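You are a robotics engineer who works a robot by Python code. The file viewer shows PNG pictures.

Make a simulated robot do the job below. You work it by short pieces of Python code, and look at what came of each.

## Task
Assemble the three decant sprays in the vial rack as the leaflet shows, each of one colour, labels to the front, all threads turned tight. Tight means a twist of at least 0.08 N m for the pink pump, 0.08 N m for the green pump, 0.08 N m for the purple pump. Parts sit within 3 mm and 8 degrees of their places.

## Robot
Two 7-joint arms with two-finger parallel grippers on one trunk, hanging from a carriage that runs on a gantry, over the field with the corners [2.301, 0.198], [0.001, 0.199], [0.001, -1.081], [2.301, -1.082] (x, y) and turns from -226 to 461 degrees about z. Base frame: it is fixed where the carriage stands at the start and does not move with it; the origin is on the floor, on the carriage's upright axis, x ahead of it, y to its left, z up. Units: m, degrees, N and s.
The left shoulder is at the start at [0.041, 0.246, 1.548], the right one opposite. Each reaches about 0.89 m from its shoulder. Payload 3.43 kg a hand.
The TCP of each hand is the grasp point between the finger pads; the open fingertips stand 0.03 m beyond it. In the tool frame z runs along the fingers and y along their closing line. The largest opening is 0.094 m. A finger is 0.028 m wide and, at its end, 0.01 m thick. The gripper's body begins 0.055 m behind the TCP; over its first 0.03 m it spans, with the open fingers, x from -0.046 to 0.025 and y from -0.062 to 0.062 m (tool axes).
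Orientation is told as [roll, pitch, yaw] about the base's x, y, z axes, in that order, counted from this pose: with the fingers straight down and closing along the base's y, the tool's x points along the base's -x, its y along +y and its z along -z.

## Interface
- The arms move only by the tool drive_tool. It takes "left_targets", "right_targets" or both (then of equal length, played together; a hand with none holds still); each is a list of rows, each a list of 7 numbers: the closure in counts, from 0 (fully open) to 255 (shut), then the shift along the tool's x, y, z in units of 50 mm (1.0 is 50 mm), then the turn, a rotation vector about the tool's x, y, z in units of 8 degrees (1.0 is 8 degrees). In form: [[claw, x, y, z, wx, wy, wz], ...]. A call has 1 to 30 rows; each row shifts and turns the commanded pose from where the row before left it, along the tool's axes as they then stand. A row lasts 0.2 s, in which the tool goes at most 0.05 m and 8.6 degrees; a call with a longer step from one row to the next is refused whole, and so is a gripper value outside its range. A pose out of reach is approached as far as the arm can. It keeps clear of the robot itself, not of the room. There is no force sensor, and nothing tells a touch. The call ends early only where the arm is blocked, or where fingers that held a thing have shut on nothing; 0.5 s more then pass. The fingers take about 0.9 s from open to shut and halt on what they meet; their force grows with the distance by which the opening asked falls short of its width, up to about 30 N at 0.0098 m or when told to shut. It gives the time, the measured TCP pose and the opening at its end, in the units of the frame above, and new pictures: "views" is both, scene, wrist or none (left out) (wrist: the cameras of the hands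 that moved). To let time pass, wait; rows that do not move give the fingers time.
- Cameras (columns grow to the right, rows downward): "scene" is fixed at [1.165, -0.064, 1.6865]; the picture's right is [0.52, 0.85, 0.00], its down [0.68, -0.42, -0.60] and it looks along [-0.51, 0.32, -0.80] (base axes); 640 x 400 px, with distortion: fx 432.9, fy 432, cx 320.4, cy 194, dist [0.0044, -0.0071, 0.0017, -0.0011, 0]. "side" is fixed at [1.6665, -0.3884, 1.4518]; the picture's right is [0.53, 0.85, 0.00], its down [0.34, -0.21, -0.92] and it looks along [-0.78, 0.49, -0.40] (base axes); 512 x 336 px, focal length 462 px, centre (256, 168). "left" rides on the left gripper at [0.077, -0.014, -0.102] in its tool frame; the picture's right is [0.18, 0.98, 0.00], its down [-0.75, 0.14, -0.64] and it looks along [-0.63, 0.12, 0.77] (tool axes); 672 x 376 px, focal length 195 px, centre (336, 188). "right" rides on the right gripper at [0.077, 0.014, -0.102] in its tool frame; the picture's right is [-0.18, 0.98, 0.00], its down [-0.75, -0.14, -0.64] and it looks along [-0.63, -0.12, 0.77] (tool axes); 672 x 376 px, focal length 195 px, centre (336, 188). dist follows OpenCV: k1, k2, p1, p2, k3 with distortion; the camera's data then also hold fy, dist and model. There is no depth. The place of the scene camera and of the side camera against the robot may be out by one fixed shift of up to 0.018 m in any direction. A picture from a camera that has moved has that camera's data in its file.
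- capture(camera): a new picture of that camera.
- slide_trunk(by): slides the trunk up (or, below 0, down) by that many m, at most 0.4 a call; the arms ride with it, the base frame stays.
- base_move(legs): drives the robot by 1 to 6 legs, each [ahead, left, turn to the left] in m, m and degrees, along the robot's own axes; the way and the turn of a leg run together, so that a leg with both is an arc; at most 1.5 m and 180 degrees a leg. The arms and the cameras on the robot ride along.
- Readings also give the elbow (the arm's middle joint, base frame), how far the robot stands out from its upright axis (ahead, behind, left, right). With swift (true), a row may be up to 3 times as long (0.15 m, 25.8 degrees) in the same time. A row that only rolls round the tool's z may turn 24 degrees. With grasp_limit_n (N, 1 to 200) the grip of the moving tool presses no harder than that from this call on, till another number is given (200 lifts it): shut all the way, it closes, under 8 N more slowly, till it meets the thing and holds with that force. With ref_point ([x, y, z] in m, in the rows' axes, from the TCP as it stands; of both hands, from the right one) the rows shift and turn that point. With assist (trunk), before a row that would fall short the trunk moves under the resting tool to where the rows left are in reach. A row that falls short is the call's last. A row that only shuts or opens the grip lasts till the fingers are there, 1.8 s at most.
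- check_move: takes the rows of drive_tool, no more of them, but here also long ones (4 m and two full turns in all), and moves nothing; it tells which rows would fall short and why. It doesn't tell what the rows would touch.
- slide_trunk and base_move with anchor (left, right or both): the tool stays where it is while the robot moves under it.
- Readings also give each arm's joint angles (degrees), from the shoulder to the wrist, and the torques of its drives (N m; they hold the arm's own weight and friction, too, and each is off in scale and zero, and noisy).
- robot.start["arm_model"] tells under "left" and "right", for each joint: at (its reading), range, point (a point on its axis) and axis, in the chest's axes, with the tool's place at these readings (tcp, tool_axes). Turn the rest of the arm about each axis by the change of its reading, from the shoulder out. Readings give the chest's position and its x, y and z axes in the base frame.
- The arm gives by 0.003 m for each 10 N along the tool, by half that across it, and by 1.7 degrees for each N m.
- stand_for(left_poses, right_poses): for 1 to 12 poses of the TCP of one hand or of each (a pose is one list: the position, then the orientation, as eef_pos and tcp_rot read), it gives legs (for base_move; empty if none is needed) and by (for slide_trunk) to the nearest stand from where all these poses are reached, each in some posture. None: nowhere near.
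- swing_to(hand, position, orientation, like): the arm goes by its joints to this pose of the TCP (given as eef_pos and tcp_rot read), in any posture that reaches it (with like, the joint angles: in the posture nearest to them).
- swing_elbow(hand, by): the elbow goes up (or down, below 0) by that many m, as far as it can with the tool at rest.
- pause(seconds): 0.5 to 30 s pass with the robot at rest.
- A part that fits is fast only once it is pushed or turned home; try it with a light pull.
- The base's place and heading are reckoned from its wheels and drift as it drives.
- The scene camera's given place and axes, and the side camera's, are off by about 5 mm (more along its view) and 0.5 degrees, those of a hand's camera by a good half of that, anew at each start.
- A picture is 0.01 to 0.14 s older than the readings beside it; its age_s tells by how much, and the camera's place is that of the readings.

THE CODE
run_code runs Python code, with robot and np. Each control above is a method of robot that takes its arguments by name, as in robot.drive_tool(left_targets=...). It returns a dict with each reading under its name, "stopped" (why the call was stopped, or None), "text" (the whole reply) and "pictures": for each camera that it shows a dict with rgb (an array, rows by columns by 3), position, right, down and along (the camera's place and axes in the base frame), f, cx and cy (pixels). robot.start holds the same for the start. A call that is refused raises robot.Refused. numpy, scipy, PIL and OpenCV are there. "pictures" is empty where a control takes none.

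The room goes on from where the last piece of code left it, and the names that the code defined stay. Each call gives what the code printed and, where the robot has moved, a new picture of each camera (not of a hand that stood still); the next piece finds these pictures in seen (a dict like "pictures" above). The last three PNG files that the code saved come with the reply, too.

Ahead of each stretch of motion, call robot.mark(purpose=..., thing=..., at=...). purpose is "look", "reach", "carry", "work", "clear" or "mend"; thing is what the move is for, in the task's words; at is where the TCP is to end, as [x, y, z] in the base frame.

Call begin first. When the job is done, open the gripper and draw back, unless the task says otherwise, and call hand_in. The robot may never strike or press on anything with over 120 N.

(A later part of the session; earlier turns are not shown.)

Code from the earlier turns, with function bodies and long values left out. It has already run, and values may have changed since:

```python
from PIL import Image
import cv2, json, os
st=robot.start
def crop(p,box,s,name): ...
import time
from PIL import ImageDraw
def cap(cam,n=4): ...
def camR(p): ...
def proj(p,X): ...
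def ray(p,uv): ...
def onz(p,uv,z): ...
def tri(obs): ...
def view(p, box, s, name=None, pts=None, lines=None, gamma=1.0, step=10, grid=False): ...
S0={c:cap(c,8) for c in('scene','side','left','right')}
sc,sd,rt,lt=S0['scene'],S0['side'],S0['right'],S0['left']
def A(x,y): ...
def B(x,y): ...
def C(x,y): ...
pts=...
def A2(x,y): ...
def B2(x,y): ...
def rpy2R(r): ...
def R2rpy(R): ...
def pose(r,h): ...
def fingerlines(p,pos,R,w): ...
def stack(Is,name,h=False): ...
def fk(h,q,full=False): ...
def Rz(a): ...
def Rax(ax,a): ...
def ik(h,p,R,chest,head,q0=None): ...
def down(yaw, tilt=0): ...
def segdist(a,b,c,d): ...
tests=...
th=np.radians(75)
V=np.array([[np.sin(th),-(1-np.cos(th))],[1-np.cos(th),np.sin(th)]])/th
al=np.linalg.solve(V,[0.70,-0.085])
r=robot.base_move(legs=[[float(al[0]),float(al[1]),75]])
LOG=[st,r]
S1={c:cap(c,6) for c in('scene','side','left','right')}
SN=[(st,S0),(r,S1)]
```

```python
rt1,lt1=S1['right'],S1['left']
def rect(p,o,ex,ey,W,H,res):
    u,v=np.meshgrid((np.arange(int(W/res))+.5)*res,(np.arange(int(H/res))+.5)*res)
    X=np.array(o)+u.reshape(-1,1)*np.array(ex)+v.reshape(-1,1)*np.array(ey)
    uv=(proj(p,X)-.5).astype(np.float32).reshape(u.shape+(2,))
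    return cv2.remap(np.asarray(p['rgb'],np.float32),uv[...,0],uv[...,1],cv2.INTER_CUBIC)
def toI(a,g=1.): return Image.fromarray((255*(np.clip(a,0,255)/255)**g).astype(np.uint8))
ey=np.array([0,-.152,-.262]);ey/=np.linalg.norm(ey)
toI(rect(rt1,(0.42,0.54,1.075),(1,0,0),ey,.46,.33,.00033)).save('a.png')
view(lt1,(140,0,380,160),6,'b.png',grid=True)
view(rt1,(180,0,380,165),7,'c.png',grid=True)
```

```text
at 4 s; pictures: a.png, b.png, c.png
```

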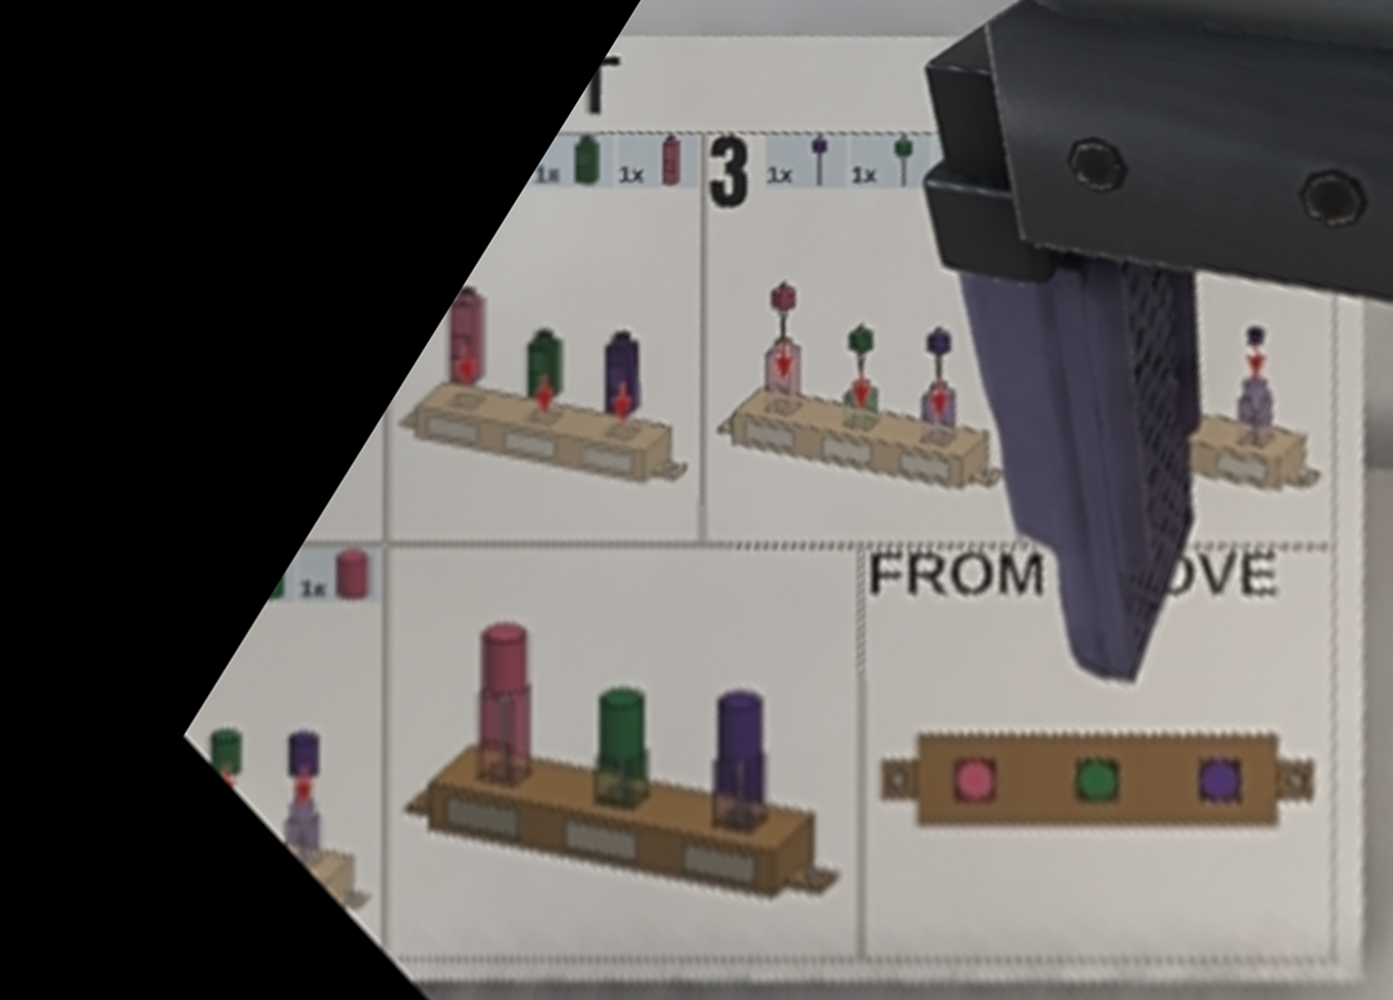

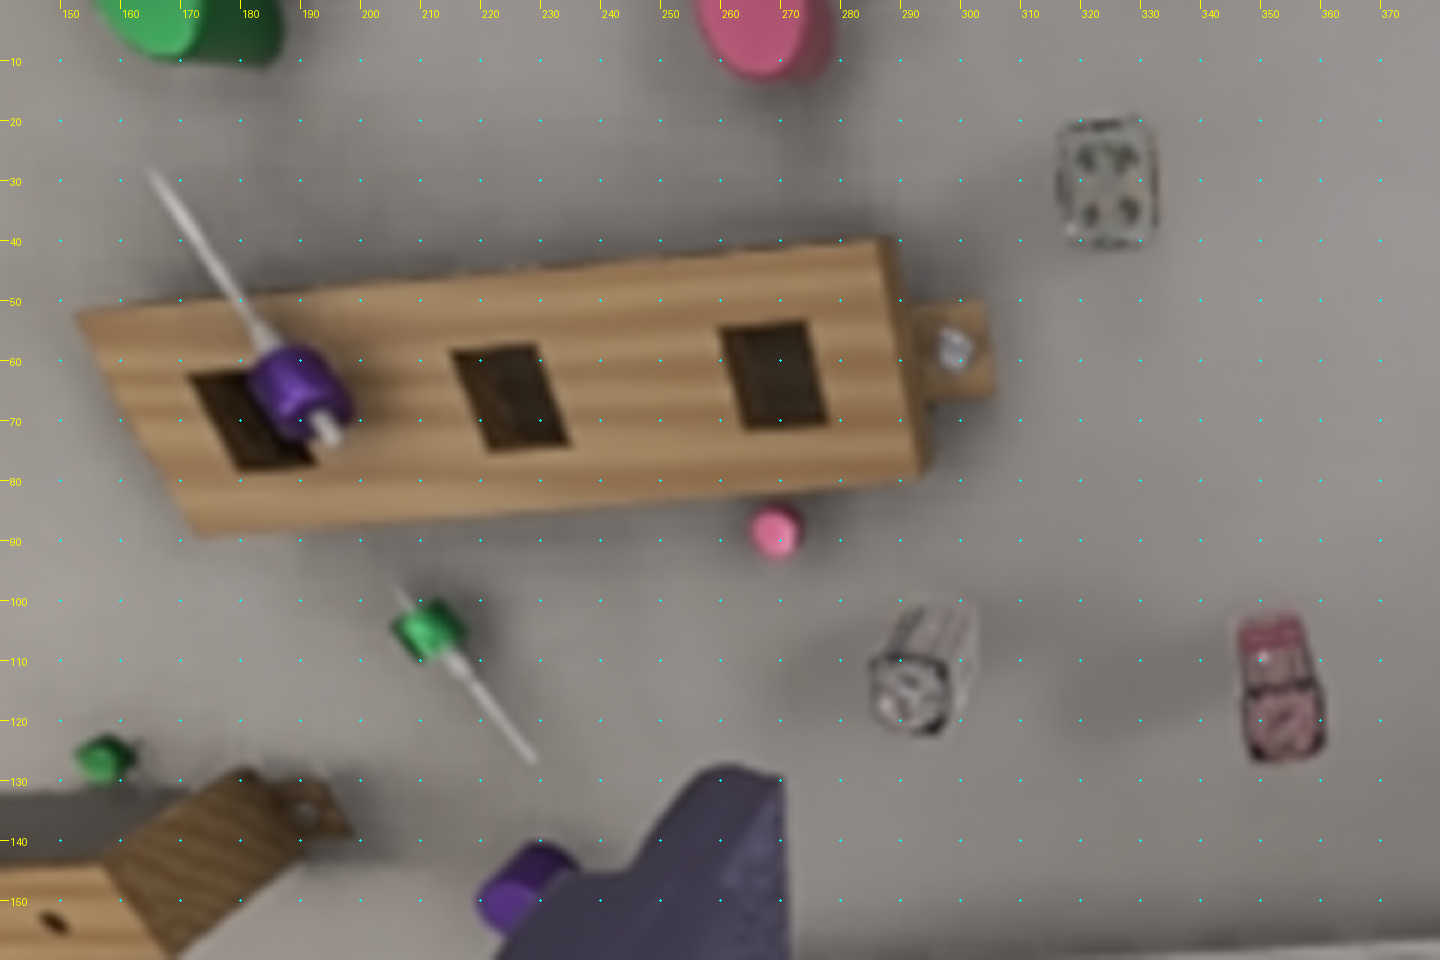

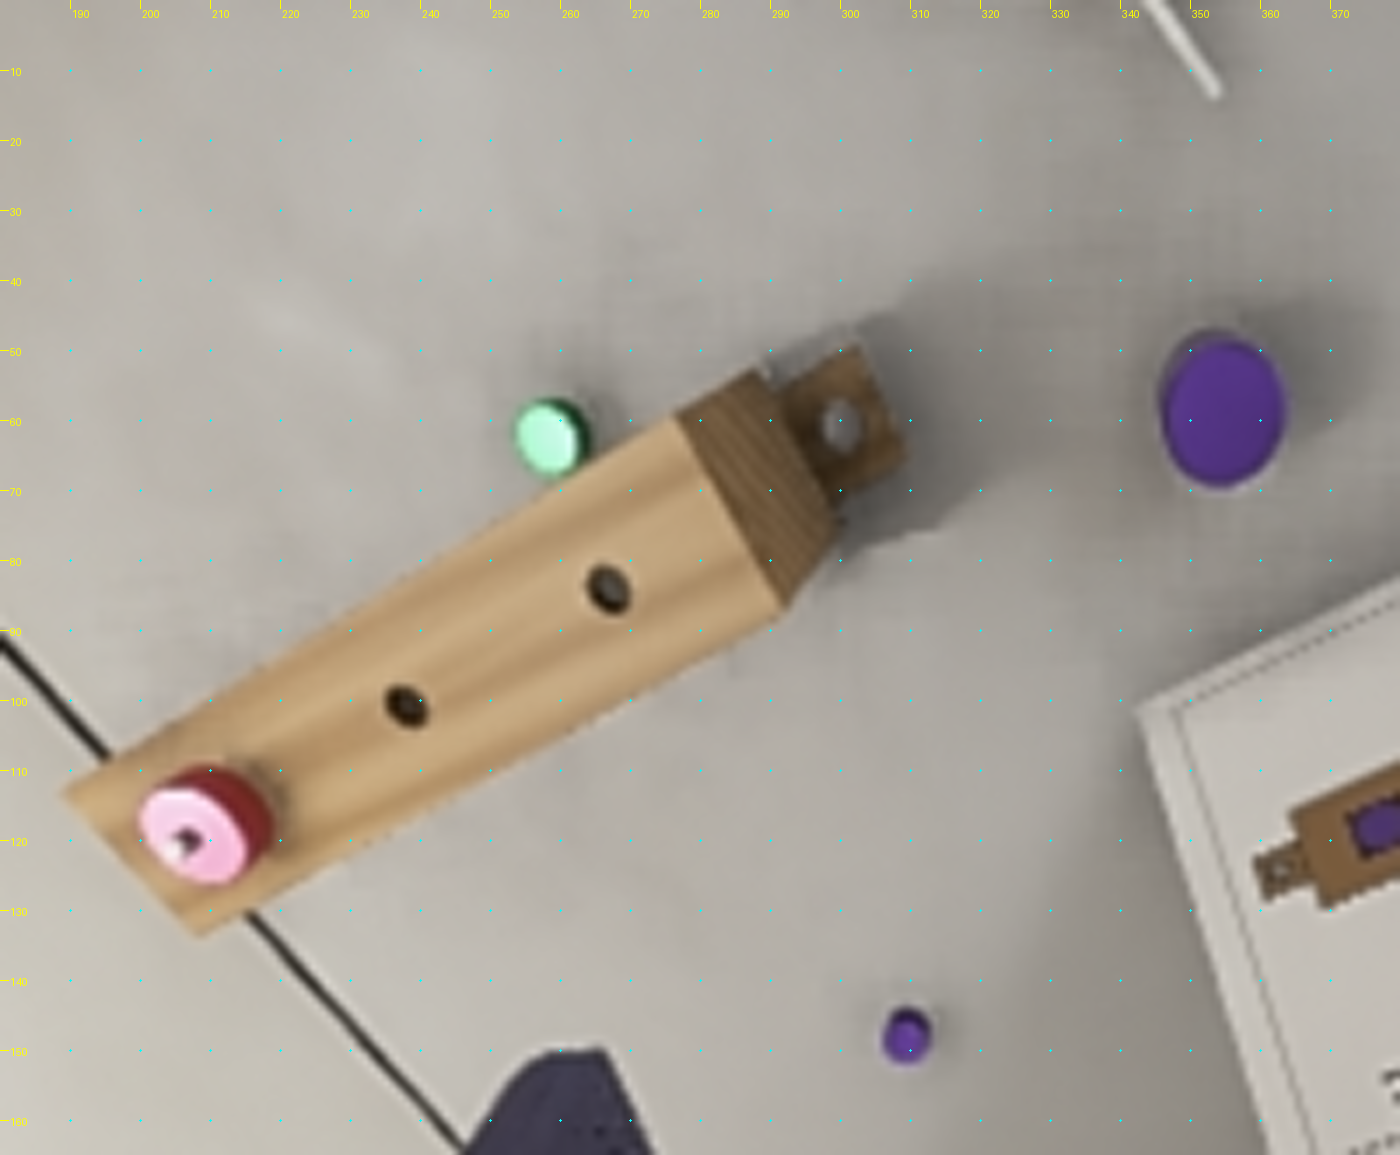

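```python
robot.mark(purpose='reach',thing='the vial rack and its parts',at=[0.869,0.348,1.01])
r=robot.slide_trunk(by=-0.06)
print(r['text']);LOG.append(r)
def snap(cams=('scene','side','left','right'),n=4):
    S={c:cap(c,n) for c in cams};SN.append((LOG[-1],S));print('snap',len(SN)-1);return S
S2=snap()
view(S2['left'],(50,0,380,150),4,'a.png',grid=True)
view(S2['right'],(140,0,390,175),6,'b.png',grid=True)
stack([view(S2['left'],(150,115,500,300),4,gamma=.6,grid=True),view(S2['right'],(170,115,540,300),4,gamma=.6,grid=True)],'c.png')
```

```text
time: 5.5
left_eef_pos: [0.5784, 0.2113, 1.0482]
left_tcp_rot: [0.0, 0.0, 75.4]
left_gripper_width: 0.0936
left_joint angles: [-28.2, 7.0, -12.3, 133.6, 0.9, -104.6, 13.3]
left_joint torques: [0.41, -0.42, 0.13, 8.8, -0.1, 0.0, -0.03]
left_elbow: [0.4059, -0.1003, 1.1739]
right_eef_pos: [0.8685, 0.3503, 1.0106]
right_tcp_rot: [0.0, 0.0, 75.5]
right_gripper_width: 0.0941
right_joint angles: [11.4, -4.3, -26.3, 88.7, 6.4, -100.9, 20.3]
right_joint torques: [13.16, -6.09, 0.81, 7.61, 0.0, -0.06, 0.03]
right_elbow: [0.9385, -0.0041, 1.1627]
trunk travel left (down, up): [-0.721, 0.06]
robot x, y, heading: [0.6978, -0.081, 75.3]
stands out: [0.509, 0.163, 0.341, 0.308]
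chest position: [0.7019, -0.0819, 1.4873]
chest axes: [[0.252, 0.9677, 0.0], [-0.9677, 0.252, 0.0], [0.0, -0.0001, 1.0]]
snap 2
at 6 s; pictures: scene, right, left, side, a.png, b.png, c.png
```

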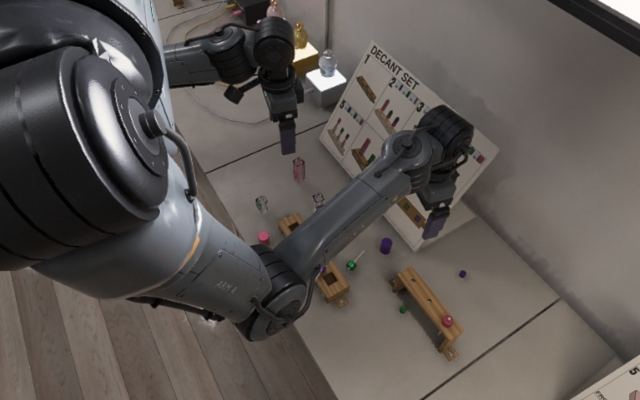

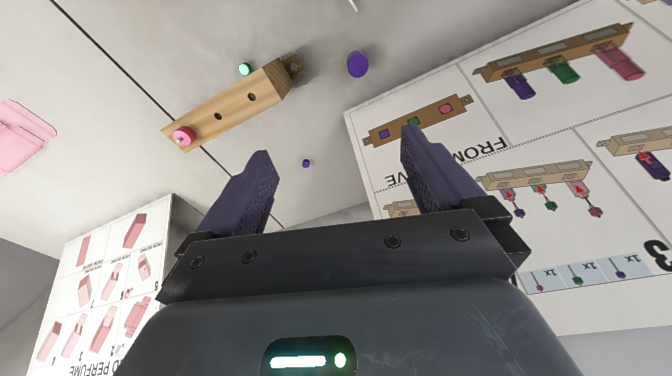

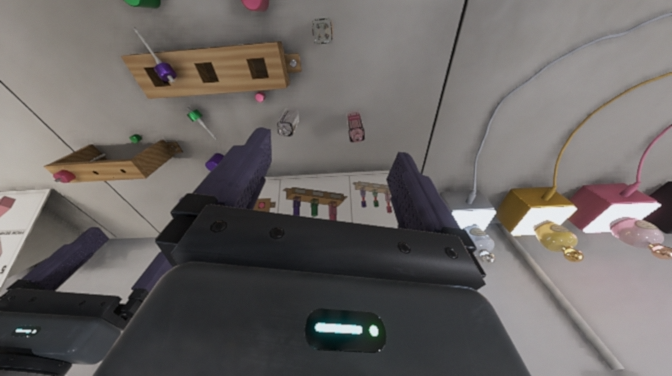

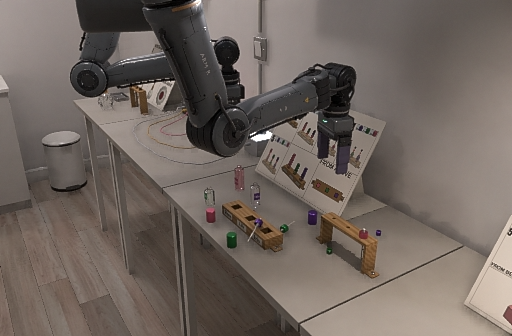

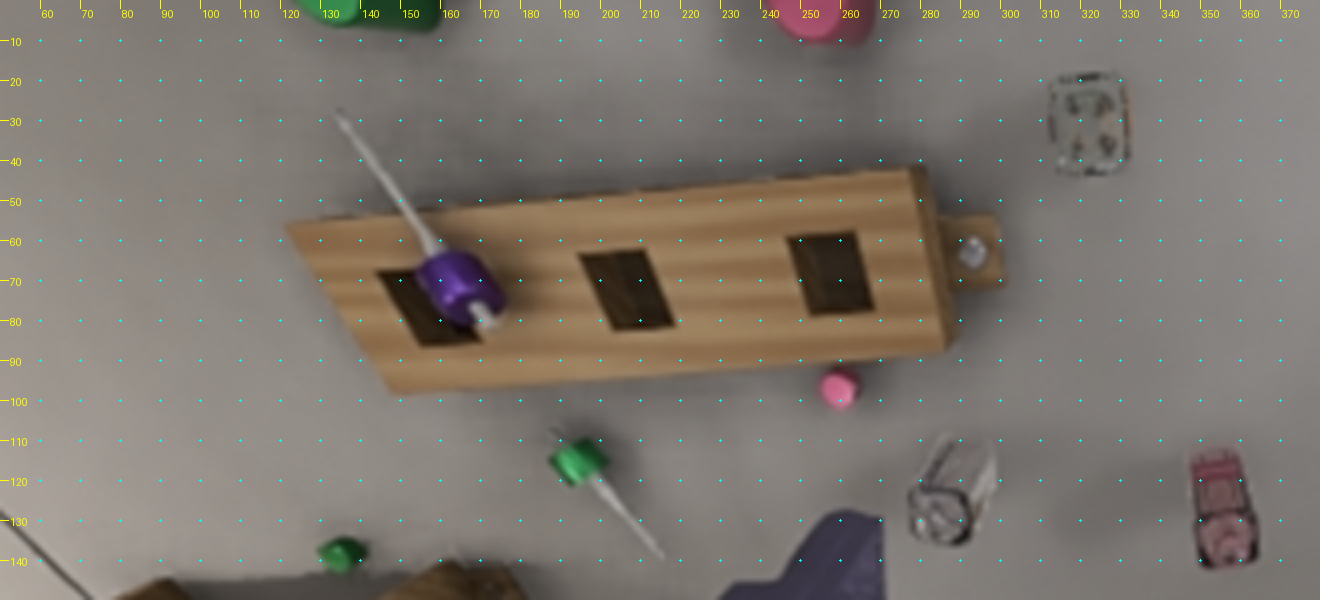

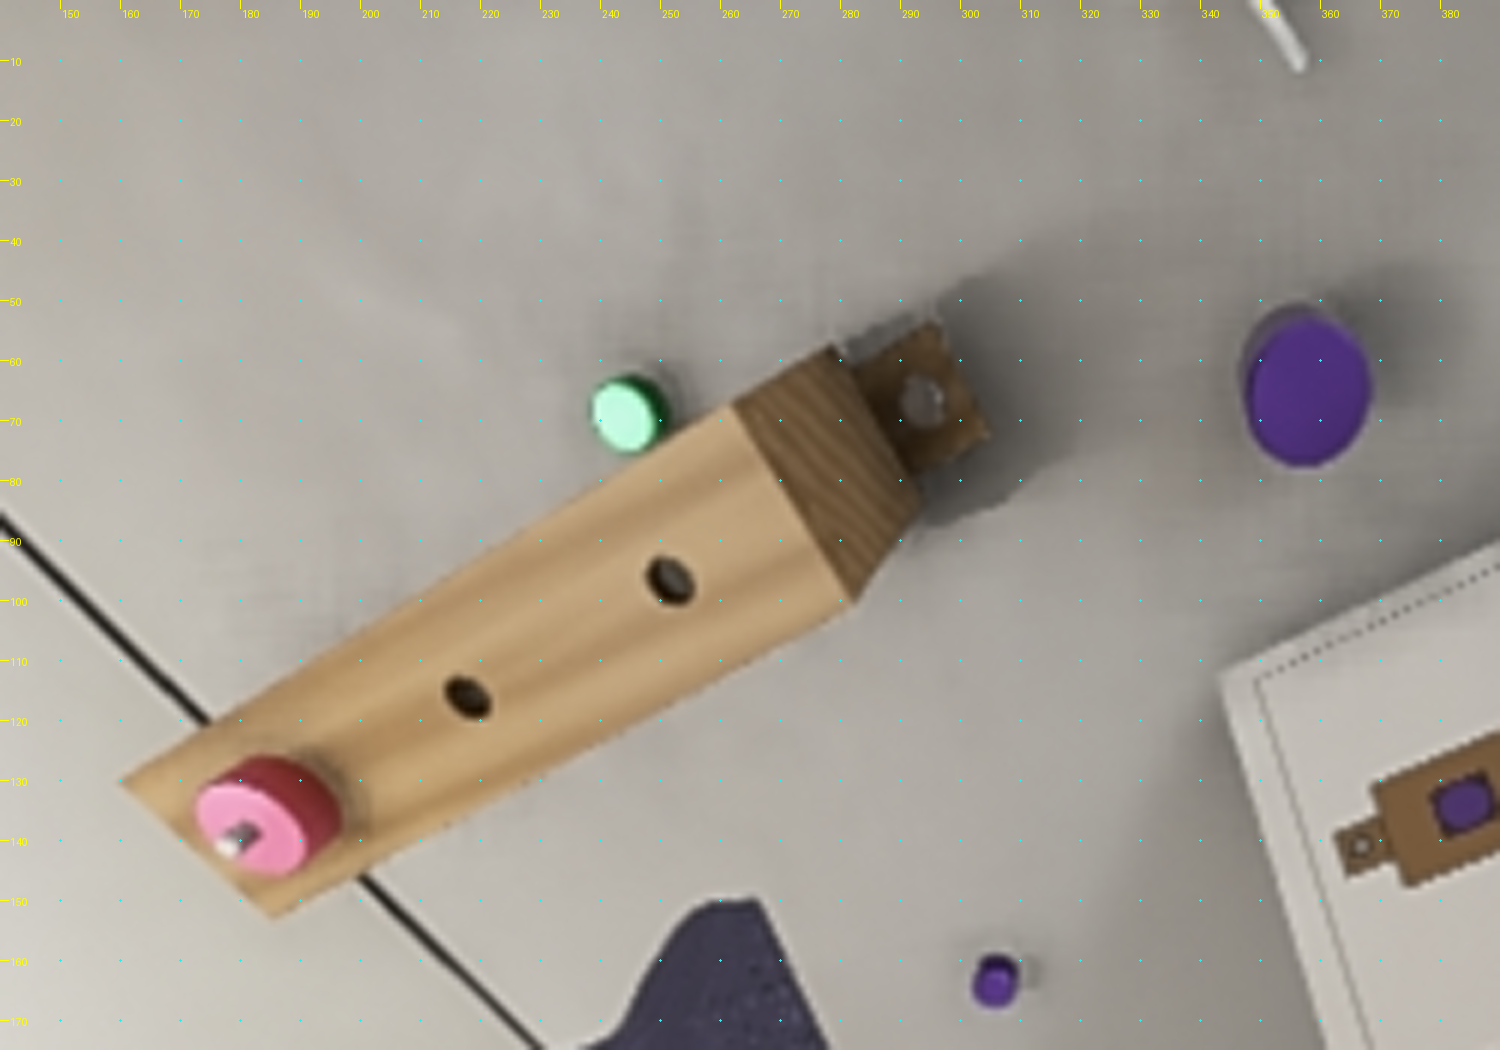

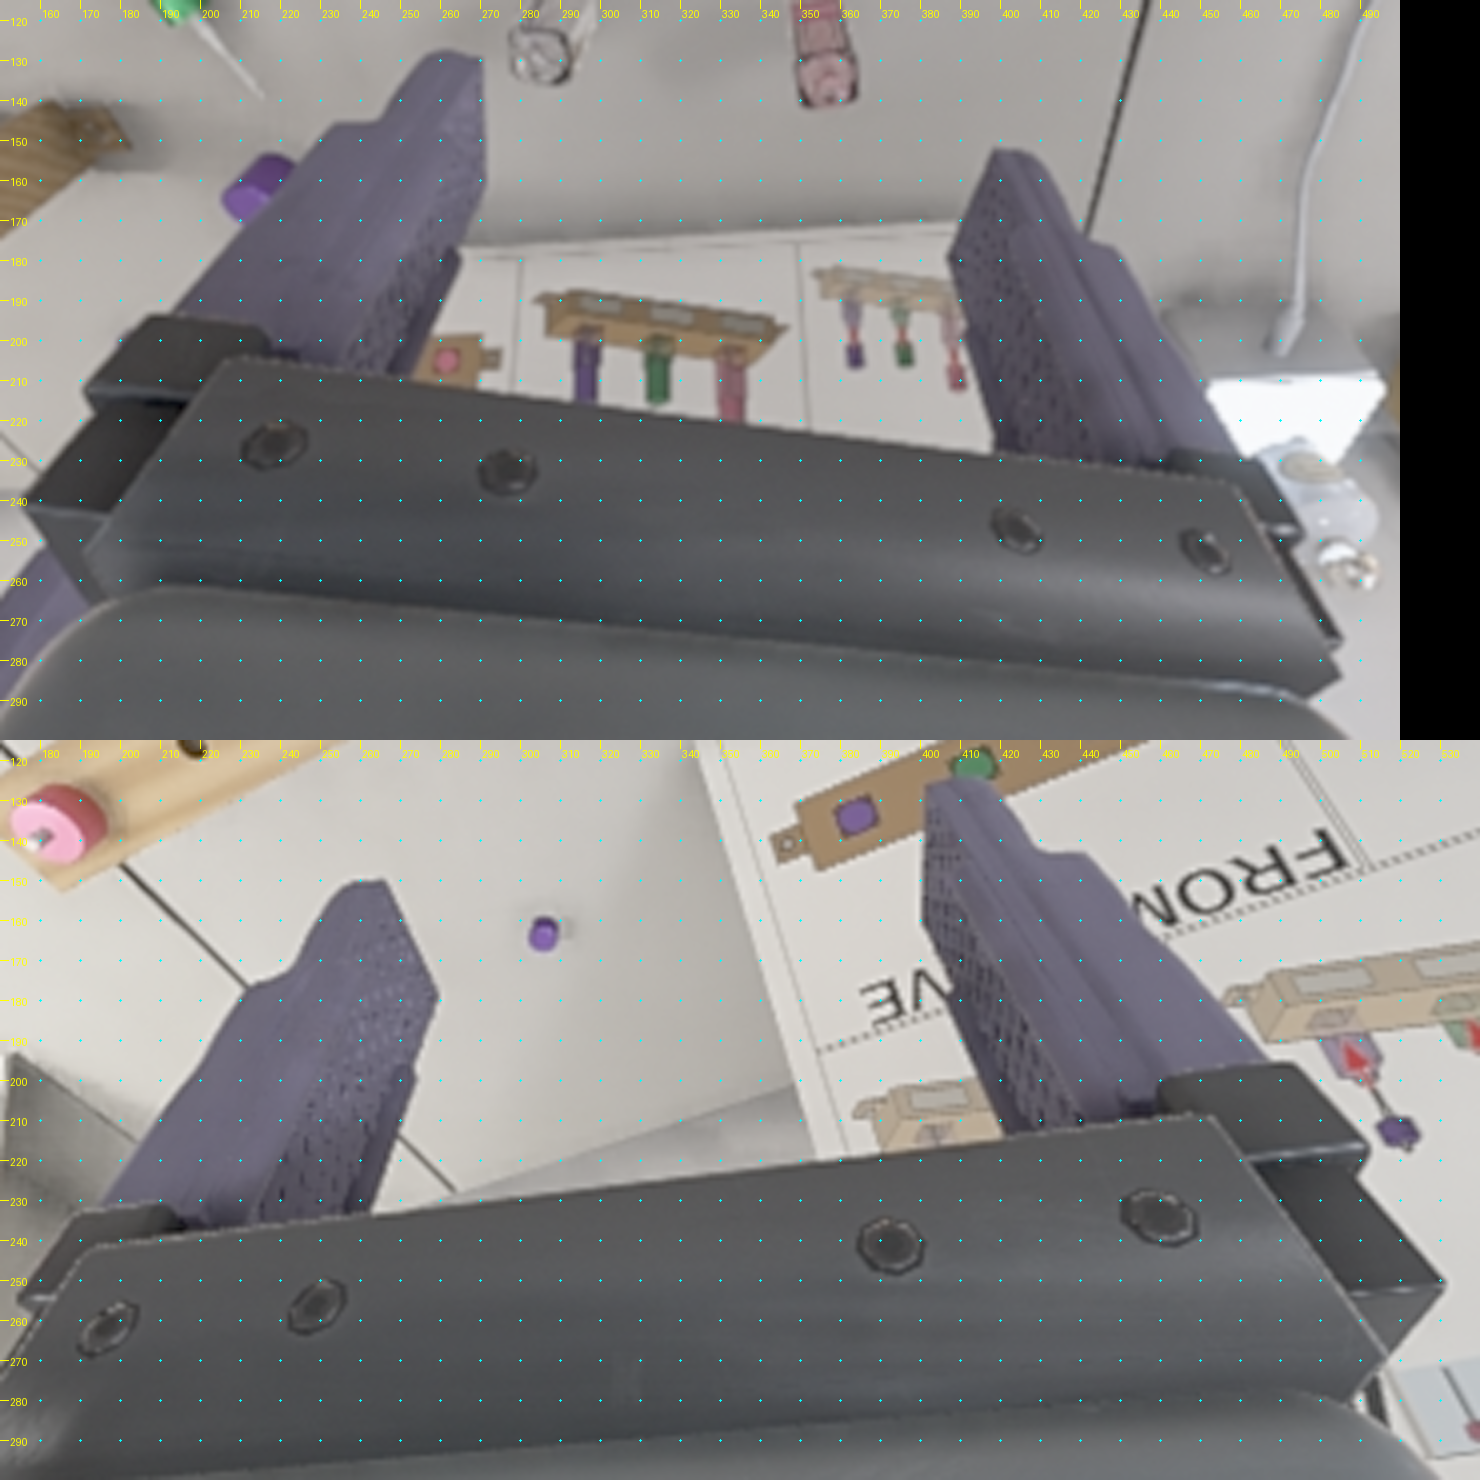

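```python
def orth(R):
    u,s,vt=np.linalg.svd(np.array(R,float));return u@vt
MR={'right':orth([[-0.1831,0.9831,0],[-0.754,-0.1404,-0.6417],[-0.6308,-0.1175,0.767]]),'left':orth([[0.1831,0.9831,0],[-0.754,0.1404,-0.6417],[-0.6308,0.1175,0.767]])}
MT={'right':np.array([.077,.014,-.102]),'left':np.array([.077,-.014,-.102])}
def campose(p,h):
    R=camR(p).T@MR[h]; return p['position']-R@MT[h],R
for h in('left','right'):
    for (r,S) in SN:
        pc,Rc=campose(S[h],h);pe,Re=pose(r,h);a,b=fk(h,r[h+'_joint angles']);Cx=orth(np.array(r['chest axes']).T)
        print(h,'eef',pe,'cam',pc,np.round(R2rpy(Rc),2),'fk-chest',Cx@a,np.round(R2rpy(Cx@b),2),'chest from cam',pc-Cx@a,'from eef',pe-Cx@a,r['chest position'])
print(seen['left']['position'],S2['left']['position'])
```

```text
left eef [0.2553 0.1946 1.106 ] cam [0.2546 0.1956 1.1069] [0.03 0.01 0.05] fk-chest [ 0.2545  0.1946 -0.4406] [ 0.01 -0.02  0.04] chest from cam [0.0001 0.001  1.5475] from eef [0.0008 0.     1.5466] [0.001, 0.001, 1.5483]
left eef [0.577  0.212  1.1068] cam [0.5777 0.2125 1.1072] [ 0.03 -0.04 75.49] fk-chest [-0.1242  0.2953 -0.4406] [ 0.02 -0.01 75.43] chest from cam [ 0.7019 -0.0828  1.5478] from eef [ 0.7012 -0.0833  1.5474] [0.7018, -0.0828, 1.5484]
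left eef [0.5784 0.2113 1.0482] cam [0.5778 0.2127 1.0475] [ 0.09  0.01 75.55] fk-chest [-0.1242  0.2953 -0.4406] [ 0.01 -0.02 75.44] chest from cam [ 0.702  -0.0827  1.4881] from eef [ 0.7026 -0.084   1.4888] [0.7019, -0.0819, 1.4873]
right eef [ 0.4615 -0.0534  1.0705] cam [ 0.4595 -0.0541  1.0699] [ 0.   -0.   -0.01] fk-chest [ 0.4592 -0.0522 -0.4775] [0.01 0.01 0.  ] chest from cam [ 0.0003 -0.0019  1.5474] from eef [ 0.0023 -0.0012  1.548 ] [0.001, 0.001, 1.5483]
right eef [0.8691 0.3477 1.0707] cam [0.8674 0.3469 1.0687] [ 0.04 -0.05 75.39] fk-chest [ 0.1662  0.4312 -0.4775] [ 0.02  0.02 75.5 ] chest from cam [ 0.7012 -0.0843  1.5462] from eef [ 0.7029 -0.0835  1.5482] [0.7018, -0.0828, 1.5484]
right eef [0.8685 0.3503 1.0106] cam [0.8676 0.3476 1.0109] [ 0.06 -0.09 75.32] fk-chest [ 0.1671  0.4315 -0.4774] [-0.04 -0.01 75.4 ] chest from cam [ 0.7005 -0.0839  1.4883] from eef [ 0.7014 -0.0812  1.488 ] [0.7019, -0.0819, 1.4873]
[0.5723 0.1346 1.1495] [0.5723 0.1346 1.1495]
at 6 s; pictures: none, as the robot has not moved
```

```python
src=r'''
PV={};PP={}
def par(n,v,s,keep=False):
    v=np.atleast_1d(np.array(v,float))
    if not(keep and n in PV): PV[n]=v.copy()
    PP[n]=(v.copy(),np.ones(len(v))*np.array(s,float))
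def rv(w):
    t=np.sqrt(w[0]**2+w[1]**2+w[2]**2)
    K=np.array([[0,-w[2],w[1]],[w[2],0,-w[0]],[-w[1],w[0],0]])
    if t<1e-9: return np.eye(3)+K
    return np.eye(3)+np.sin(t)/t*K+(1-np.cos(t))/t**2*K@K
def rz(a): c,s=np.cos(a),np.sin(a);return np.array([[c,-s,0],[s,c,0],[0,0,1]])
D2R=np.pi/180
HP={}
CH=np.array([.7018,-.0829,1.548]);CR=Rz(75.4)
def fkpose(r,h):
    a,b=fk(h,r[h+'_joint angles']);return CR@a+CH-[0,0,r['trunk travel left (down, up)'][1]],orth(CR@b)
def reghand(i,h):
    if (i,h) in HP: return
    r,S=SN[i];L=[pose(r,h)]
    if h in S:
        pc,Rc=campose(S[h],h);L.append((pc+Rc@np.array([0,np.sign(MT[h][1])*.0005,0]),Rc))
    p=np.mean([l[0] for l in L],0)
    if i>0: L.append(fkpose(r,h))
    HP[i,h]=(p,orth(np.mean([l[1] for l in L],0)))
    par('h%d%s'%(i,h),np.zeros(6),[.0005]*3+[.04*D2R]*3)
def hand(V,i,h):
    p,R=HP[i,h];d=V['h%d%s'%(i,h)];p=p+d[:3];R=rv(d[3:])@R
    if i==0:
        e=V['drift'];p=rz(e[2])@p+[e[0],e[1],0];R=rz(e[2])@R
    return p,R
CR0={}
def camv(V,i,c):
    p=SN[i][1][c]
    if c in('left','right'):
        po,R=hand(V,i,c);m=V['m'+c]
        pos=po+R@(MT[c]+m[:3]);Rc=rv(m[3:])@MR[c]@R.T
    else:
        if c not in CR0: CR0[c]=camR(p)
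        m=V['m'+c];pos=p['position']+m[:3]+V['shift'];Rc=rv(m[3:])@CR0[c]
    q=dict(p);q['position']=pos;q['right'],q['down'],q['along']=Rc;q['R']=Rc
    return q
def camR(p):
    if 'R' in p: return p['R']
    return orth([p['right'],p['down'],p['along']])
def CAM(i,c):
    if c in('left','right'): reghand(i,c)
    return camv(PV,i,c)
class Tr(dict):
    def __init__(s,d): dict.__init__(s,d);s.used=set()
    def __getitem__(s,k): s.used.add(k);return dict.__getitem__(s,k)
OBS={}
def addpt(key,i,c,fn,uv,sig=.4):
    if c in('left','right'): reghand(i,c)
    uv=np.atleast_2d(np.array(uv,float))
    OBS[(i,c,key)]=lambda V:((proj(camv(V,i,c),fn(V))-uv)/sig).ravel()
def solve(keys=None,free=None,it=6,c=2.,verbose=False):
    keys=list(OBS) if keys is None else keys
    dep={}
    for k in keys:
        T=Tr(PV);OBS[k](T);dep[k]=[n for n in T.used if free is None or n in free]
    names=sorted({n for k in keys for n in dep[k]});off={};N=0
    for n in names: off[n]=N;N+=len(PV[n])
    for _ in range(it):
        H=np.zeros((N,N));g=np.zeros(N)
        for n in names:
            m,s=PP[n];ix=np.arange(off[n],off[n]+len(m));H[ix,ix]+=1/s**2;g[ix]+=(PV[n]-m)/s**2
        for k in keys:
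            if not dep[k]: continue
            r0=OBS[k](PV);J=[];ix=[]
            for n in dep[k]:
                for j in range(len(PV[n])):
                    PV[n][j]+=1e-6;J.append((OBS[k](PV)-r0)/1e-6);PV[n][j]-=1e-6;ix.append(off[n]+j)
            J=np.array(J).T;w=WT.get(k,1.)/(1+(r0/c)**2)**(2 if k in WT else 1)
            H[np.ix_(ix,ix)]+=J.T@(J*w[:,None]);g[ix]+=J.T@(w*r0)
        d=-np.linalg.solve(H,g)
        for n in names: PV[n]+=d[off[n]:off[n]+len(PV[n])]
    sdv=np.sqrt(np.diag(np.linalg.inv(H)))
    for n in names: SD[n]=sdv[off[n]:off[n]+len(PV[n])]
WT={};SD={}
def show(*ns):
    for n in ns: print(n,np.round(PV[n]*1000,1),'+-',np.round(SD.get(n,0*PV[n])*1000,1))
def rackp(V,L): # local coords, z from the top
    a=V['rack'];return np.atleast_2d(L)@rz(a[2]).T+[a[0],a[1],V['tz'][0]+a[5]]
def standp(V,L):
    a=V['stand'];return np.atleast_2d(L)@rz(a[2]).T+[a[0],a[1],V['tz'][0]+a[5]]
def toolp(V,i,h,L):
    p,R=hand(V,i,h);return np.atleast_2d(L)@R.T+p
'''
exec(src)
par('drift',[0,0,0],[.005,.005,.5*D2R]);par('shift',[0,0,0],.009)
for c in('scene','side'):par('m'+c,np.zeros(6),[.005]*3+[.4*D2R]*3)
for c in('left','right'):par('m'+c,np.zeros(6),[.003]*3+[.3*D2R]*3)
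par('tz',.80,.03);par('rack',[.746,.171,0,.223,.054,.027,.077,.025],.03);par('stand',[.985,.295,0,.158,.035,.078,.05,.0045],.03)
F={}
for k in range(3):
    F['sock%d'%(k+1)]=lambda V,k=k:rackp(V,[(k-1)*V['rack'][6],0,0])
    F['hole%d'%(k+1)]=lambda V,k=k:standp(V,[(k-1)*V['stand'][6],0,0])
for n,(a,b) in dict(FL=(-1,-1),FR=(1,-1),BL=(-1,1),BR=(1,1)).items():
    F['rack'+n]=lambda V,a=a,b=b:rackp(V,[a*V['rack'][3]/2,b*V['rack'][4]/2,0])
    F['rack0'+n]=lambda V,a=a,b=b:rackp(V,[a*V['rack'][3]/2,b*V['rack'][4]/2,-V['rack'][5]])
    F['st'+n]=lambda V,a=a,b=b:standp(V,[a*V['stand'][3]/2,b*V['stand'][4]/2,0])
    F['st0'+n]=lambda V,a=a,b=b:standp(V,[a*V['stand'][3]/2,b*V['stand'][4]/2,-V['stand'][5]])
def mp(i,c,name,uv,sig=.4,init=None):
    if name not in F:
        par('p'+name,init if init is not None else tri(pts[name])[0],.1);F[name]=lambda V:V['p'+name]
    addpt(name,i,c,F[name],uv,sig)
for k,v in pts.items():
    for p,uv in v:
        mp(0,[c for c in S0 if S0[c] is p][0],k,uv,1. if 'neck' in k else .4)
L1=lambda x,y:(140+x/6,y/6);R1=lambda x,y:(180+x/7,y/7);L2=lambda x,y:(50+x/4,y/4);R2=lambda x,y:(140+x/6,y/6)
for n,uv in dict(rackFR=(73,314),rackBR=(198,538),rackFL=(877,238),rackBL=(921,479),sock1=(774,378),sock2=(512,400),gpump=(429,631),gtip=(537,764),vpump=(300,393),vtip=(149,169),stFL=(101,864),hole1=(54,922),ghead=(105,760),rack0FL=(893,236)).items(): mp(1,'left',n,L1(*uv))
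for n,uv in dict(rackFR=(284,226),rackBR=(393,394),rackFL=(909,168),rackBL=(946,351),sock1=(831,275),sock2=(627,292),gpump=(579,462),gtip=(665,559),vpump=(461,287),vtip=(336,113),ghead=(343,554),rack0FL=(926,167)).items(): mp(2,'left',n,L2(*uv))
for n,uv in {'stFL':(675,415),'stBL':(785,609),'stFR':(60,794),'stBR':(199,939),'hole1':(609,589),'hole2':(407,706),'pstem':(177,848),'ghead':(552,437),'vhead':(907,1035),'vcap mid':(1222,408),'gtip':(1218,96),'leafBR':(1137,709),'st0FL':(754,368)}.items(): mp(1,'right',n,R1(*uv))
for n,uv in {'stFL':(733,404),'stBL':(853,603),'stFR':(119,781),'stBR':(273,920),'hole1':(671,580),'hole2':(468,697),'pstem':(228,846),'ghead':(628,413),'vhead':(995,981),'vcap mid':(1306,385),'gtip':(1302,70),'leafBR':(1220,678),'st0FL':(835,342)}.items(): mp(2,'right',n,R2(*uv))
mp(0,'scene','rack0FR',A(662,1230));mp(0,'side','rack0FR',B(698,951));mp(0,'side','rack0BR',B(878,886));mp(0,'side','st0FR',B2(632,795));mp(0,'scene','st0FR',A2(560,1024))
# features of the gripper itself
par('g_scr1',[.02,.022,-.058],.01);par('g_scr2',[.02,.04,-.058],.01);par('g_cor',[.02,.048,-.055],[.01,.01,.002]);par('fing',[.014,.03,0.],[.0005,.0005,.001])
def sym(v): return np.array([v*[1,-1,1],v])
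GL=lambda x,y:(150+x/4,115+y/4);GR=lambda x,y:(170+x/4,115+(y-740)/4)
def tips(V,w): a,z,d=V['fing'];return np.array([[a,-w/2-d,z],[-a,-w/2-d,z],[a,w/2+d,z],[-a,w/2+d,z]])
for h,G,d in(('left',GL,dict(g_scr2=[(274,446),(1205,553)],g_scr1=[(508,472),(1016,531)],g_cor=[(224,358),(1241,484)],t=[(482,58),(487,183),(994,149),(947,257)])),('right',GR,dict(g_scr2=[(107,1329),(1159,1218)],g_scr1=[(317,1306),(891,1246)],g_cor=[(88,1246),(1212,1114)],t=[(384,878),(440,994),(926,785),(922,922)]))):
    for n,uvs in d.items():
        if n=='t': addpt('tips',2,h,lambda V,h=h:toolp(V,2,h,tips(V,SN[2][0][h+'_gripper_width'])),[G(*u) for u in uvs],.5)
        else: addpt(n,2,h,lambda V,h=h,n=n:toolp(V,2,h,sym(V[n])),[G(*u) for u in uvs],.5)
solve(c=50,it=4);solve(it=6)
show('drift','shift','mscene','mside','mleft','mright','tz','rack','stand','fing','g_scr1','g_scr2','g_cor','pgpump','pgtip','pvpump','pvtip')
for k in OBS:
    e=OBS[k](PV)
    if np.abs(e).max()>1.5: print(k,np.round(e,1))
```

```text
drift [ 1.7  0.8 -1. ] +- [2.1 2.5 3. ]
shift [ 4.1  2.8 -9. ] +- [4.3 4.2 4.2]
mscene [-1.  -0.1 -2.9  3.6 -2.8  4.2] +- [3.7 3.9 3.7 3.7 3.4 2.4]
mside [ 2.3  1.   0.2 -1.8 -1.8 -2.6] +- [3.7 3.9 3.8 3.3 2.7 2.9]
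mleft [ 1.1  1.7 -1.7 -3.5  2.7  2.5] +- [0.9 0.3 1.3 2.5 1.6 1.4]
mright [-3.6  0.5  4.8  3.1 -1.6  0.9] +- [0.8 0.4 1.2 2.4 2.  1.4]
tz [802.1] +- [1.9]
rack [760.1 172.1   1.8 218.8  54.8  28.   74.6  25. ] +- [ 0.5  0.9  1.9  0.7  0.3  0.8  0.4 30. ]
stand [994.1 297.5   3.9 155.4  35.1  78.2  49.8   4.5] +- [ 1.   0.9  2.5  0.7  0.3  0.7  0.4 30. ]
fing [13.6 30.   1.5] +- [0.2 0.5 0.5]
g_scr1 [ 24.2  21.8 -64.8] +- [0.8 0.4 1. ]
g_scr2 [ 24.3  39.6 -64.9] +- [0.8 0.7 1. ]
g_cor [ 23.4  48.  -55.7] +- [0.8 0.9 1. ]
pgpump [824.6 235.4 811.9] +- [0.8 1.  1.9]
pgtip [808.6 281.6 811.2] +- [0.6 0.9 1.9]
pvpump [809.8 165.3 843.2] +- [0.8 0.9 1.9]
pvtip [837.7 116.8 819.3] +- [0.8 0.9 1.9]
(0, 'scene', 'stFR') [-3.  -0.9]
(1, 'left', 'stFL') [0.6 1.6]
(2, 'left', 'sock2') [ 1.5 -0.3]
(2, 'left', 'g_cor') [ 0.1 -0.7 -2.5  0.2]
at 6 s; pictures: none, as the robot has not moved
```

```python
src2=r'''
from scipy.ndimage import map_coordinates
def hit(kind,o,M,C_,X):
    Mi=np.linalg.inv(M);c=Mi@(C_-o);d=(X-C_)@Mi.T;d=np.where(np.abs(d)<1e-12,1e-12,d)
    a=(0-c[2])/d[:,2];b=(1-c[2])/d[:,2];t0=np.minimum(a,b);t1=np.maximum(a,b)
    if kind=='box':
        for j in(0,1):
            a=(-1-c[j])/d[:,j];b=(1-c[j])/d[:,j];t0=np.maximum(t0,np.minimum(a,b));t1=np.minimum(t1,np.maximum(a,b))
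    else:
        A_=d[:,0]**2+d[:,1]**2;B_=d[:,0]*c[0]+d[:,1]*c[1];Cc=c[0]**2+c[1]**2-1;Dd=B_**2-A_*Cc;s=np.sqrt(np.maximum(Dd,0))
        t0=np.maximum(t0,(-B_-s)/A_);t1=np.where(Dd>0,np.minimum(t1,(-B_+s)/A_),-1)
    return np.where((t1>t0)&(t0>0),t0,np.inf)
def curves(kind,o,M,C_):
    t=np.linspace(0,1,400)[:,None];out=[]
    ln=lambda a,b:np.array(a,float)*(1-t)+np.array(b,float)*t
    sq=[(-1,-1),(1,-1),(1,1),(-1,1)]
    if kind in('box','sq'):
        for z in((0,1) if kind=='box' else(1,)):
            for k in range(4): out.append(ln(sq[k]+(z,),sq[(k+1)%4]+(z,)))
        if kind=='box':
            for k in range(4): out.append(ln(sq[k]+(0,),sq[k]+(1,)))
    else:
        a=t*2*np.pi
        for z in((0,1) if kind=='cyl' else(1,)): out.append(np.hstack([np.cos(a),np.sin(a),z+0*a]))
        if kind=='cyl':
            c=np.linalg.solve(M,C_-o);d=np.hypot(c[0],c[1])
            if d>1:
                for s in(1,-1):
                    b=np.arctan2(c[1],c[0])+s*np.arccos(1/d);out.append(ln((np.cos(b),np.sin(b),0),(np.cos(b),np.sin(b),1)))
    return out
def prim(kind,fn,solid=True,edge=True): return dict(kind=kind,fn=fn,solid=solid,edge=edge)
def place(pf,f):
    def fn(V):
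        o,R=pf(V);off,dims=f(V);return o+R@np.array(off,float),R*np.array(dims,float)
    return fn
def parts(name,pf):
    k=name[1:];P_={}
    if name=='rack':
        P_['body']=prim('box',place(pf,lambda V:((0,0,0),(V['rack'][3]/2,V['rack'][4]/2,V['rack'][5]))))
        for j in range(3): P_['s%d'%j]=prim('sq',place(pf,lambda V,j=j:(((j-1)*V['rack'][6],0,0),(V['rack'][7]/2,V['rack'][7]/2,V['rack'][5]))),solid=False)
    elif name=='stand':
        P_['top']=prim('sq',place(pf,lambda V:((0,0,0),(V['stand'][3]/2,V['stand'][4]/2,V['stand'][5]))),solid=False)
        P_['plate']=prim('box',place(pf,lambda V:((0,0,V['stand'][5]-.006),(V['stand'][3]/2,V['stand'][4]/2,.006))),edge=False)
        for s in(-1,1): P_['leg%d'%s]=prim('box',place(pf,lambda V,s=s:((s*(V['stand'][3]/2-.004),0,0),(.004,V['stand'][4]/2,V['stand'][5]))),edge=False)
        for j in range(3): P_['h%d'%j]=prim('circ',place(pf,lambda V,j=j:(((j-1)*V['stand'][6],0,0),(V['stand'][7],V['stand'][7],V['stand'][5]))),solid=False)
    elif k in('cap','head'):
        P_['c']=prim('cyl',place(pf,lambda V:((0,0,0),(V[k][0],V[k][0],V[k][1]))))
    elif k=='pump': # origin at the collar's middle
        P_['c']=prim('cyl',place(pf,lambda V:((0,0,-V[k][1]/2),(V[k][0],V[k][0],V[k][1]))))
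        P_['stem']=prim('cyl',place(pf,lambda V:((0,0,V[k][1]/2),(V[k][2],V[k][2],V[k][3]))))
        P_['tube']=prim('cyl',place(pf,lambda V:((0,0,-V['len'+name[0]][0]),(V[k][4],V[k][4],V['len'+name[0]][0]-.018))))
    elif k=='vial':
        P_['b']=prim('box',place(pf,lambda V:((0,0,0),(V[k][0]/2,V[k][0]/2,V['vh'+name[0]][0]))),edge=False)
        P_['n']=prim('cyl',place(pf,lambda V:((0,0,V['vh'+name[0]][0]),(V[k][1],V[k][1],V[k][2]))),edge=False)
    return {(name,a):b for a,b in P_.items()}
def handparts(i,h):
    reghand(i,h);w=SN[i][0][h+'_gripper_width'];pf=lambda V:hand(V,i,h);P_={}
    P_['body']=prim('box',place(pf,lambda V:((0,0,-.125),(.025,.055,.07))),edge=False)
    P_['wr']=prim('cyl',place(pf,lambda V:((0,0,-.23),(.042,.042,.11))),edge=False)
    for s in(-1,1):
        P_['f%d'%s]=prim('box',place(pf,lambda V,s=s:((0,s*(w/2+.0015+.0055),-.06),(.0138,.0055,.09))),edge=False)
        P_['g%d'%s]=prim('box',place(pf,lambda V,s=s:((0,s*(w/2+.003+.008),-.07),(.0155,.008,.077))),edge=False)
    return {(h,a):b for a,b in P_.items()}
WORLD={};AT={}
def prims(i):
    if i not in AT: AT[i]=dict(WORLD)
    P_={}
    for n,pf in AT[i].items():
        if pf is not None: P_.update(parts(n,lambda V,pf=pf:pf(V,i)))
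    for h in('left','right'): P_.update(handparts(i,h))
    return P_
def samples(i,c,key,PR,G,sp=1.5,mar=2.):
    p=CAM(i,c);C_=p['position'];pr=PR[key];o,M=G[key];Ls=[];Ns=[]
    if (o-C_)@p['along']<.02: return np.zeros((0,3)),np.zeros((0,2)),np.zeros((0,2))
    for L in curves(pr['kind'],o,M,C_):
        X=L@M.T+o;ok=(X-C_)@p['along']>.02;L=L[ok]
        if len(L)<5: continue
        uv=proj(p,X[ok]);s=np.r_[0,np.cumsum(np.linalg.norm(np.diff(uv,axis=0),axis=1))]
        closed=np.allclose(L[0],L[-1]);m=0 if closed or mar==0 else 1.2
        if s[-1]<2*m+.3 or (closed and s[-1]<9 and mar>0): continue
        n=max(1,int((s[-1]-2*m)/sp));ix=np.unique(np.clip(np.searchsorted(s,m+(np.arange(n)+.5)*(s[-1]-2*m)/n),1,len(L)-2))
        T=uv[ix+1]-uv[ix-1];T/=np.linalg.norm(T,axis=1)[:,None]+1e-12;Ls.append(L[ix]);Ns.append(np.stack([-T[:,1],T[:,0]],1))
    if not Ls: return np.zeros((0,3)),np.zeros((0,2)),np.zeros((0,2))
    L=np.vstack(Ls);N=np.vstack(Ns);X=L@M.T+o;uv=proj(p,X);H,W=p['rgb'].shape[:2]
    ok=(uv[:,0]>3)&(uv[:,0]<W-3)&(uv[:,1]>3)&(uv[:,1]<H-3);dist=np.linalg.norm(X-C_,axis=1)
    off=(N[:,:1]*p['right']+N[:,1:]*p['down'])*((X-C_)@p['along'])[:,None]/p['f']
    for k2,q in PR.items():
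        if not q['solid']: continue
        for m in((0,) if k2[0]==key[0] and (k2==key or key[0] in('rack','stand')) else(-mar,0,mar)):
            if k2==key and key[0][1:]=='vial': continue
            ok&=hit(q['kind'],*G[k2],C_,X+m*off)*dist>dist-.0006
    return L[ok],N[ok],uv[ok]
def findedge(im,uv,N,rad,thr):
    d=np.arange(-rad-1,rad+1.01,.125);T=np.stack([N[:,1],-N[:,0]],1);pr=0
    for t in(-.5,0,.5):
        Q=(uv[:,None]+d[None,:,None]*N[:,None]+t*T[:,None]-.5).astype(np.float32)
        pr=pr+cv2.remap(im,Q[...,0],Q[...,1],cv2.INTER_CUBIC,borderMode=cv2.BORDER_REPLICATE)/3
    g=np.linalg.norm(pr[:,8:]-pr[:,:-8],axis=2);dd=d[4:-4]
    g=cv2.GaussianBlur(g,(9,1),2.)
    lm=np.zeros_like(g,bool);lm[:,1:-1]=(g[:,1:-1]>=g[:,:-2])&(g[:,1:-1]>g[:,2:])
    s=g*lm*np.exp(-.5*(dd/(rad*.7))**2);j=np.clip(s.argmax(1),1,len(dd)-2);a=np.arange(len(j))
    den=g[a,j-1]-2*g[a,j]+g[a,j+1];e=dd[j]+.125*.5*(g[a,j-1]-g[a,j+1])/np.where(np.abs(den)<1e-9,-1e-9,den)
    return uv+e[:,None]*N,(g[a,j]>thr)&lm[a,j]
EDG={}
def measure(i,c,names=None,rad=2.,thr=7,sig=.3,neff=14,skip=()):
    PR=prims(i);G={k:q['fn'](PV) for k,q in PR.items()};im=np.asarray(SN[i][1][c]['rgb'],np.float32);ks=[]
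    for key,q in PR.items():
        if not q['edge'] or (names is not None and key[0] not in names) or key in skip: continue
        k=(i,c,key);OBS.pop(k,None);EDG.pop(k,None)
        L,N,uv=samples(i,c,key,PR,G)
        if len(L)<3: continue
        e,ok=findedge(im,uv,N,rad,thr);L,N,e=L[ok],N[ok],e[ok]
        if len(L)<3: continue
        def res(V,L=L,N=N,e=e,fn=q['fn']):
            o,M=fn(V);return np.sum((proj(camv(V,i,c),L@M.T+o)-e)*N,1)/sig
        OBS[k]=res;WT[k]=min(.5,neff/len(L));EDG[k]=e;ks.append(k)
    return ks
def over(i,c,box,s,name=None,names=None,gamma=.8,edges=False,sp=1.5,pts=None):
    p=CAM(i,c)
    if len(box)==2:
        u,v=proj(p,box[0])[0];w=box[1];w=(w,w) if np.isscalar(w) else w;box=(u-w[0],v-w[1],u+w[0],v+w[1])
    box=[max(0,int(b)) for b in box];I=view(p,box,s,gamma=gamma,pts=None if pts is None else proj(p,pts));D=ImageDraw.Draw(I)
    PR=prims(i);G={k:q['fn'](PV) for k,q in PR.items()}
    for key,q in PR.items():
        if names is not None and key[0] not in names: continue
        if not q['edge'] and key[0][1:]!='vial' and names is None: continue
        for u,v in samples(i,c,key,PR,G,sp=sp,mar=0)[2]:
            a,b=(u-box[0])*s,(v-box[1])*s;D.rectangle([a-1,b-1,a,b],fill=(0,255,255))
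        if edges and (i,c,key) in EDG:
            for u,v in EDG[i,c,key]:
                a,b=(u-box[0])*s,(v-box[1])*s;D.rectangle([a-1,b-1,a,b],fill=(255,0,0))
    if name:I.save(name)
    return I
def upright(pn): return lambda V,i:(np.array([V[pn][0],V[pn][1],V['tz'][0]]),rz(V[pn][2]) if len(V[pn])>2 else np.eye(3))
def zto(a):
    a=np.array(a,float);a/=np.linalg.norm(a);w=np.cross([0,0,1],a);s=np.linalg.norm(w)
    return rv(w/s*np.arctan2(s,a[2])) if s>1e-9 else (np.eye(3) if a[2]>0 else np.diag([1.,-1,-1]))
def free5(pn,R0_): return lambda V,i:(V[pn][:3],R0_@rv(np.r_[V[pn][3:],0][:3]))
def held(pn,h,R0_):
    def f(V,i):
        p,R=hand(V,i,h);return p+R@V[pn][:3],R@R0_@rv(np.r_[V[pn][3:],0][:3])
    return f
'''
exec(src2)
par('cap',[.0125,.032],.005);par('head',[.0065,.011],.004);par('pump',[.0105,.015,.002,.007,.0012],[.003,.003,.001,.002,.0005])
par('leng',.049,.01);par('lenv',.061,.01);par('lenp',.077,.01)
par('vial',[.023,.007,.01],.003);par('vhp',.078,.01);par('vhg',.05,.01);par('vhv',.062,.01)
WORLD['rack']=upright('rack');WORLD['stand']=upright('stand')
c0=CAM(0,'scene');tz=PV['tz'][0]
for n,uv,z in(('gcap',A(350,1105),.032),('pcap',A(150,690),.032),('vcap',A2(129,169),.016),('vhead',A2(741,392),.0055),('ghead',A2(264,678),.0055),('phead',A(561,645),.0055)):
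    par(n+'0',onz(c0,uv,tz+z)[:2],.02);WORLD[n]=upright(n+'0')
for n in'gv':
    par(n+'pump0',np.r_[PV['p'+n+'pump'],0,0],[.02]*3+[.3]*2);WORLD[n+'pump']=free5(n+'pump0',zto(PV['p'+n+'pump']-PV['p'+n+'tip']))
def instand(pn): return lambda V,i:(np.array([V[pn][0],V[pn][1],V['tz'][0]+V['stand'][5]+V['pump'][1]/2]),np.eye(3))
par('ppump0',PV['ppstem'][:2],.02);WORLD['ppump']=instand('ppump0')
c2=CAM(2,'left')
for n,xy,a in(('pvial',PV['ppinkneck'][:2],0),('vvial',PV['ppurpneck'][:2],.1),('gvial',onz(c2,L2(1090,124),tz+.05)[:2],0)):
    par(n+'0',np.r_[xy,a],[.02,.02,.5]);WORLD[n]=upright(n+'0')
# tie the hand-picked pump points to the pump models
def tippt(n,pf,i): 
    def f(V): o,R=pf(V,i);return o-R[:,2]*V['len'+n][0]
    return f
for n,l in(('g',[(0,'scene',A(955,804)),(0,'side',B(997,662)),(1,'left',L1(537,764)),(2,'left',L2(665,559)),(1,'right',R1(1218,96)),(2,'right',R2(1302,70))]),('v',[(0,'scene',A(505,1160)),(0,'side',B(530,865)),(1,'left',L1(149,169)),(2,'left',L2(336,113))])):
    for i,c,uv in l: addpt(n+'tip',i,c,tippt(n,WORLD[n+'pump'],i),uv,.5)
VIEWS=[(0,'scene'),(0,'side'),(0,'right'),(1,'left'),(1,'right'),(2,'left'),(2,'right')]
t0=time.time()
for rad in(2.5,1.5,1.2):
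    for v in VIEWS: measure(*v,rad=rad)
    solve(it=3,c=4 if rad>2 else 2.5)
print(time.time()-t0)
show('mleft','mright','tz','rack','stand','fing','cap','head','pump','leng','lenv','gpump0','vpump0','ppump0')
stack([over(2,'left',(100,0,380,150),5),over(2,'right',(150,40,380,175),6)],'a.png')
over(0,'scene',(250,150,475,365),6,'b.png');over(0,'side',(195,155,390,280),7,'c.png')
```

```text
3.6942543983459473
mleft [ 1.1  1.8 -1.5 -2.1  3.7  3.6] +- [0.8 0.3 1.3 1.4 1.1 1.1]
mright [-3.6  0.6  4.9  3.1 -0.6  0.8] +- [0.7 0.3 1.2 1.5 1.6 1.1]
tz [802.1] +- [1.6]
rack [760.1 172.6   1.3 218.6  54.8  29.1  74.7  24.6] +- [0.4 0.8 1.4 0.5 0.2 0.2 0.2 0.1]
stand [994.1 297.3   1.9 155.2  35.7  78.9  49.8   4. ] +- [0.8 0.8 1.7 0.4 0.1 0.3 0.2 0.1]
fing [13.5 30.   1.4] +- [0.2 0.5 0.5]
cap [12.4 32.7] +- [0.1 0.3]
head [ 6.4 10.1] +- [0.1 0.3]
pump [ 9.7 12.7  2.1  7.8  1.6] +- [0.1 0.1 0.1 0.3 0. ]
leng [48.9] +- [0.4]
lenv [60.5] +- [0.5]
gpump0 [824.6 235.4 812.1  25.6  10.6] +- [0.5 0.8 1.6 7.2 6.7]
vpump0 [809.6 166.3 843.2 -26.9  -4.1] +- [0.5 0.8 1.6 7.2 3.2]
ppump0 [1044.   297.3] +- [0.9 0.8]
at 6 s; pictures: a.png, b.png, c.png
```

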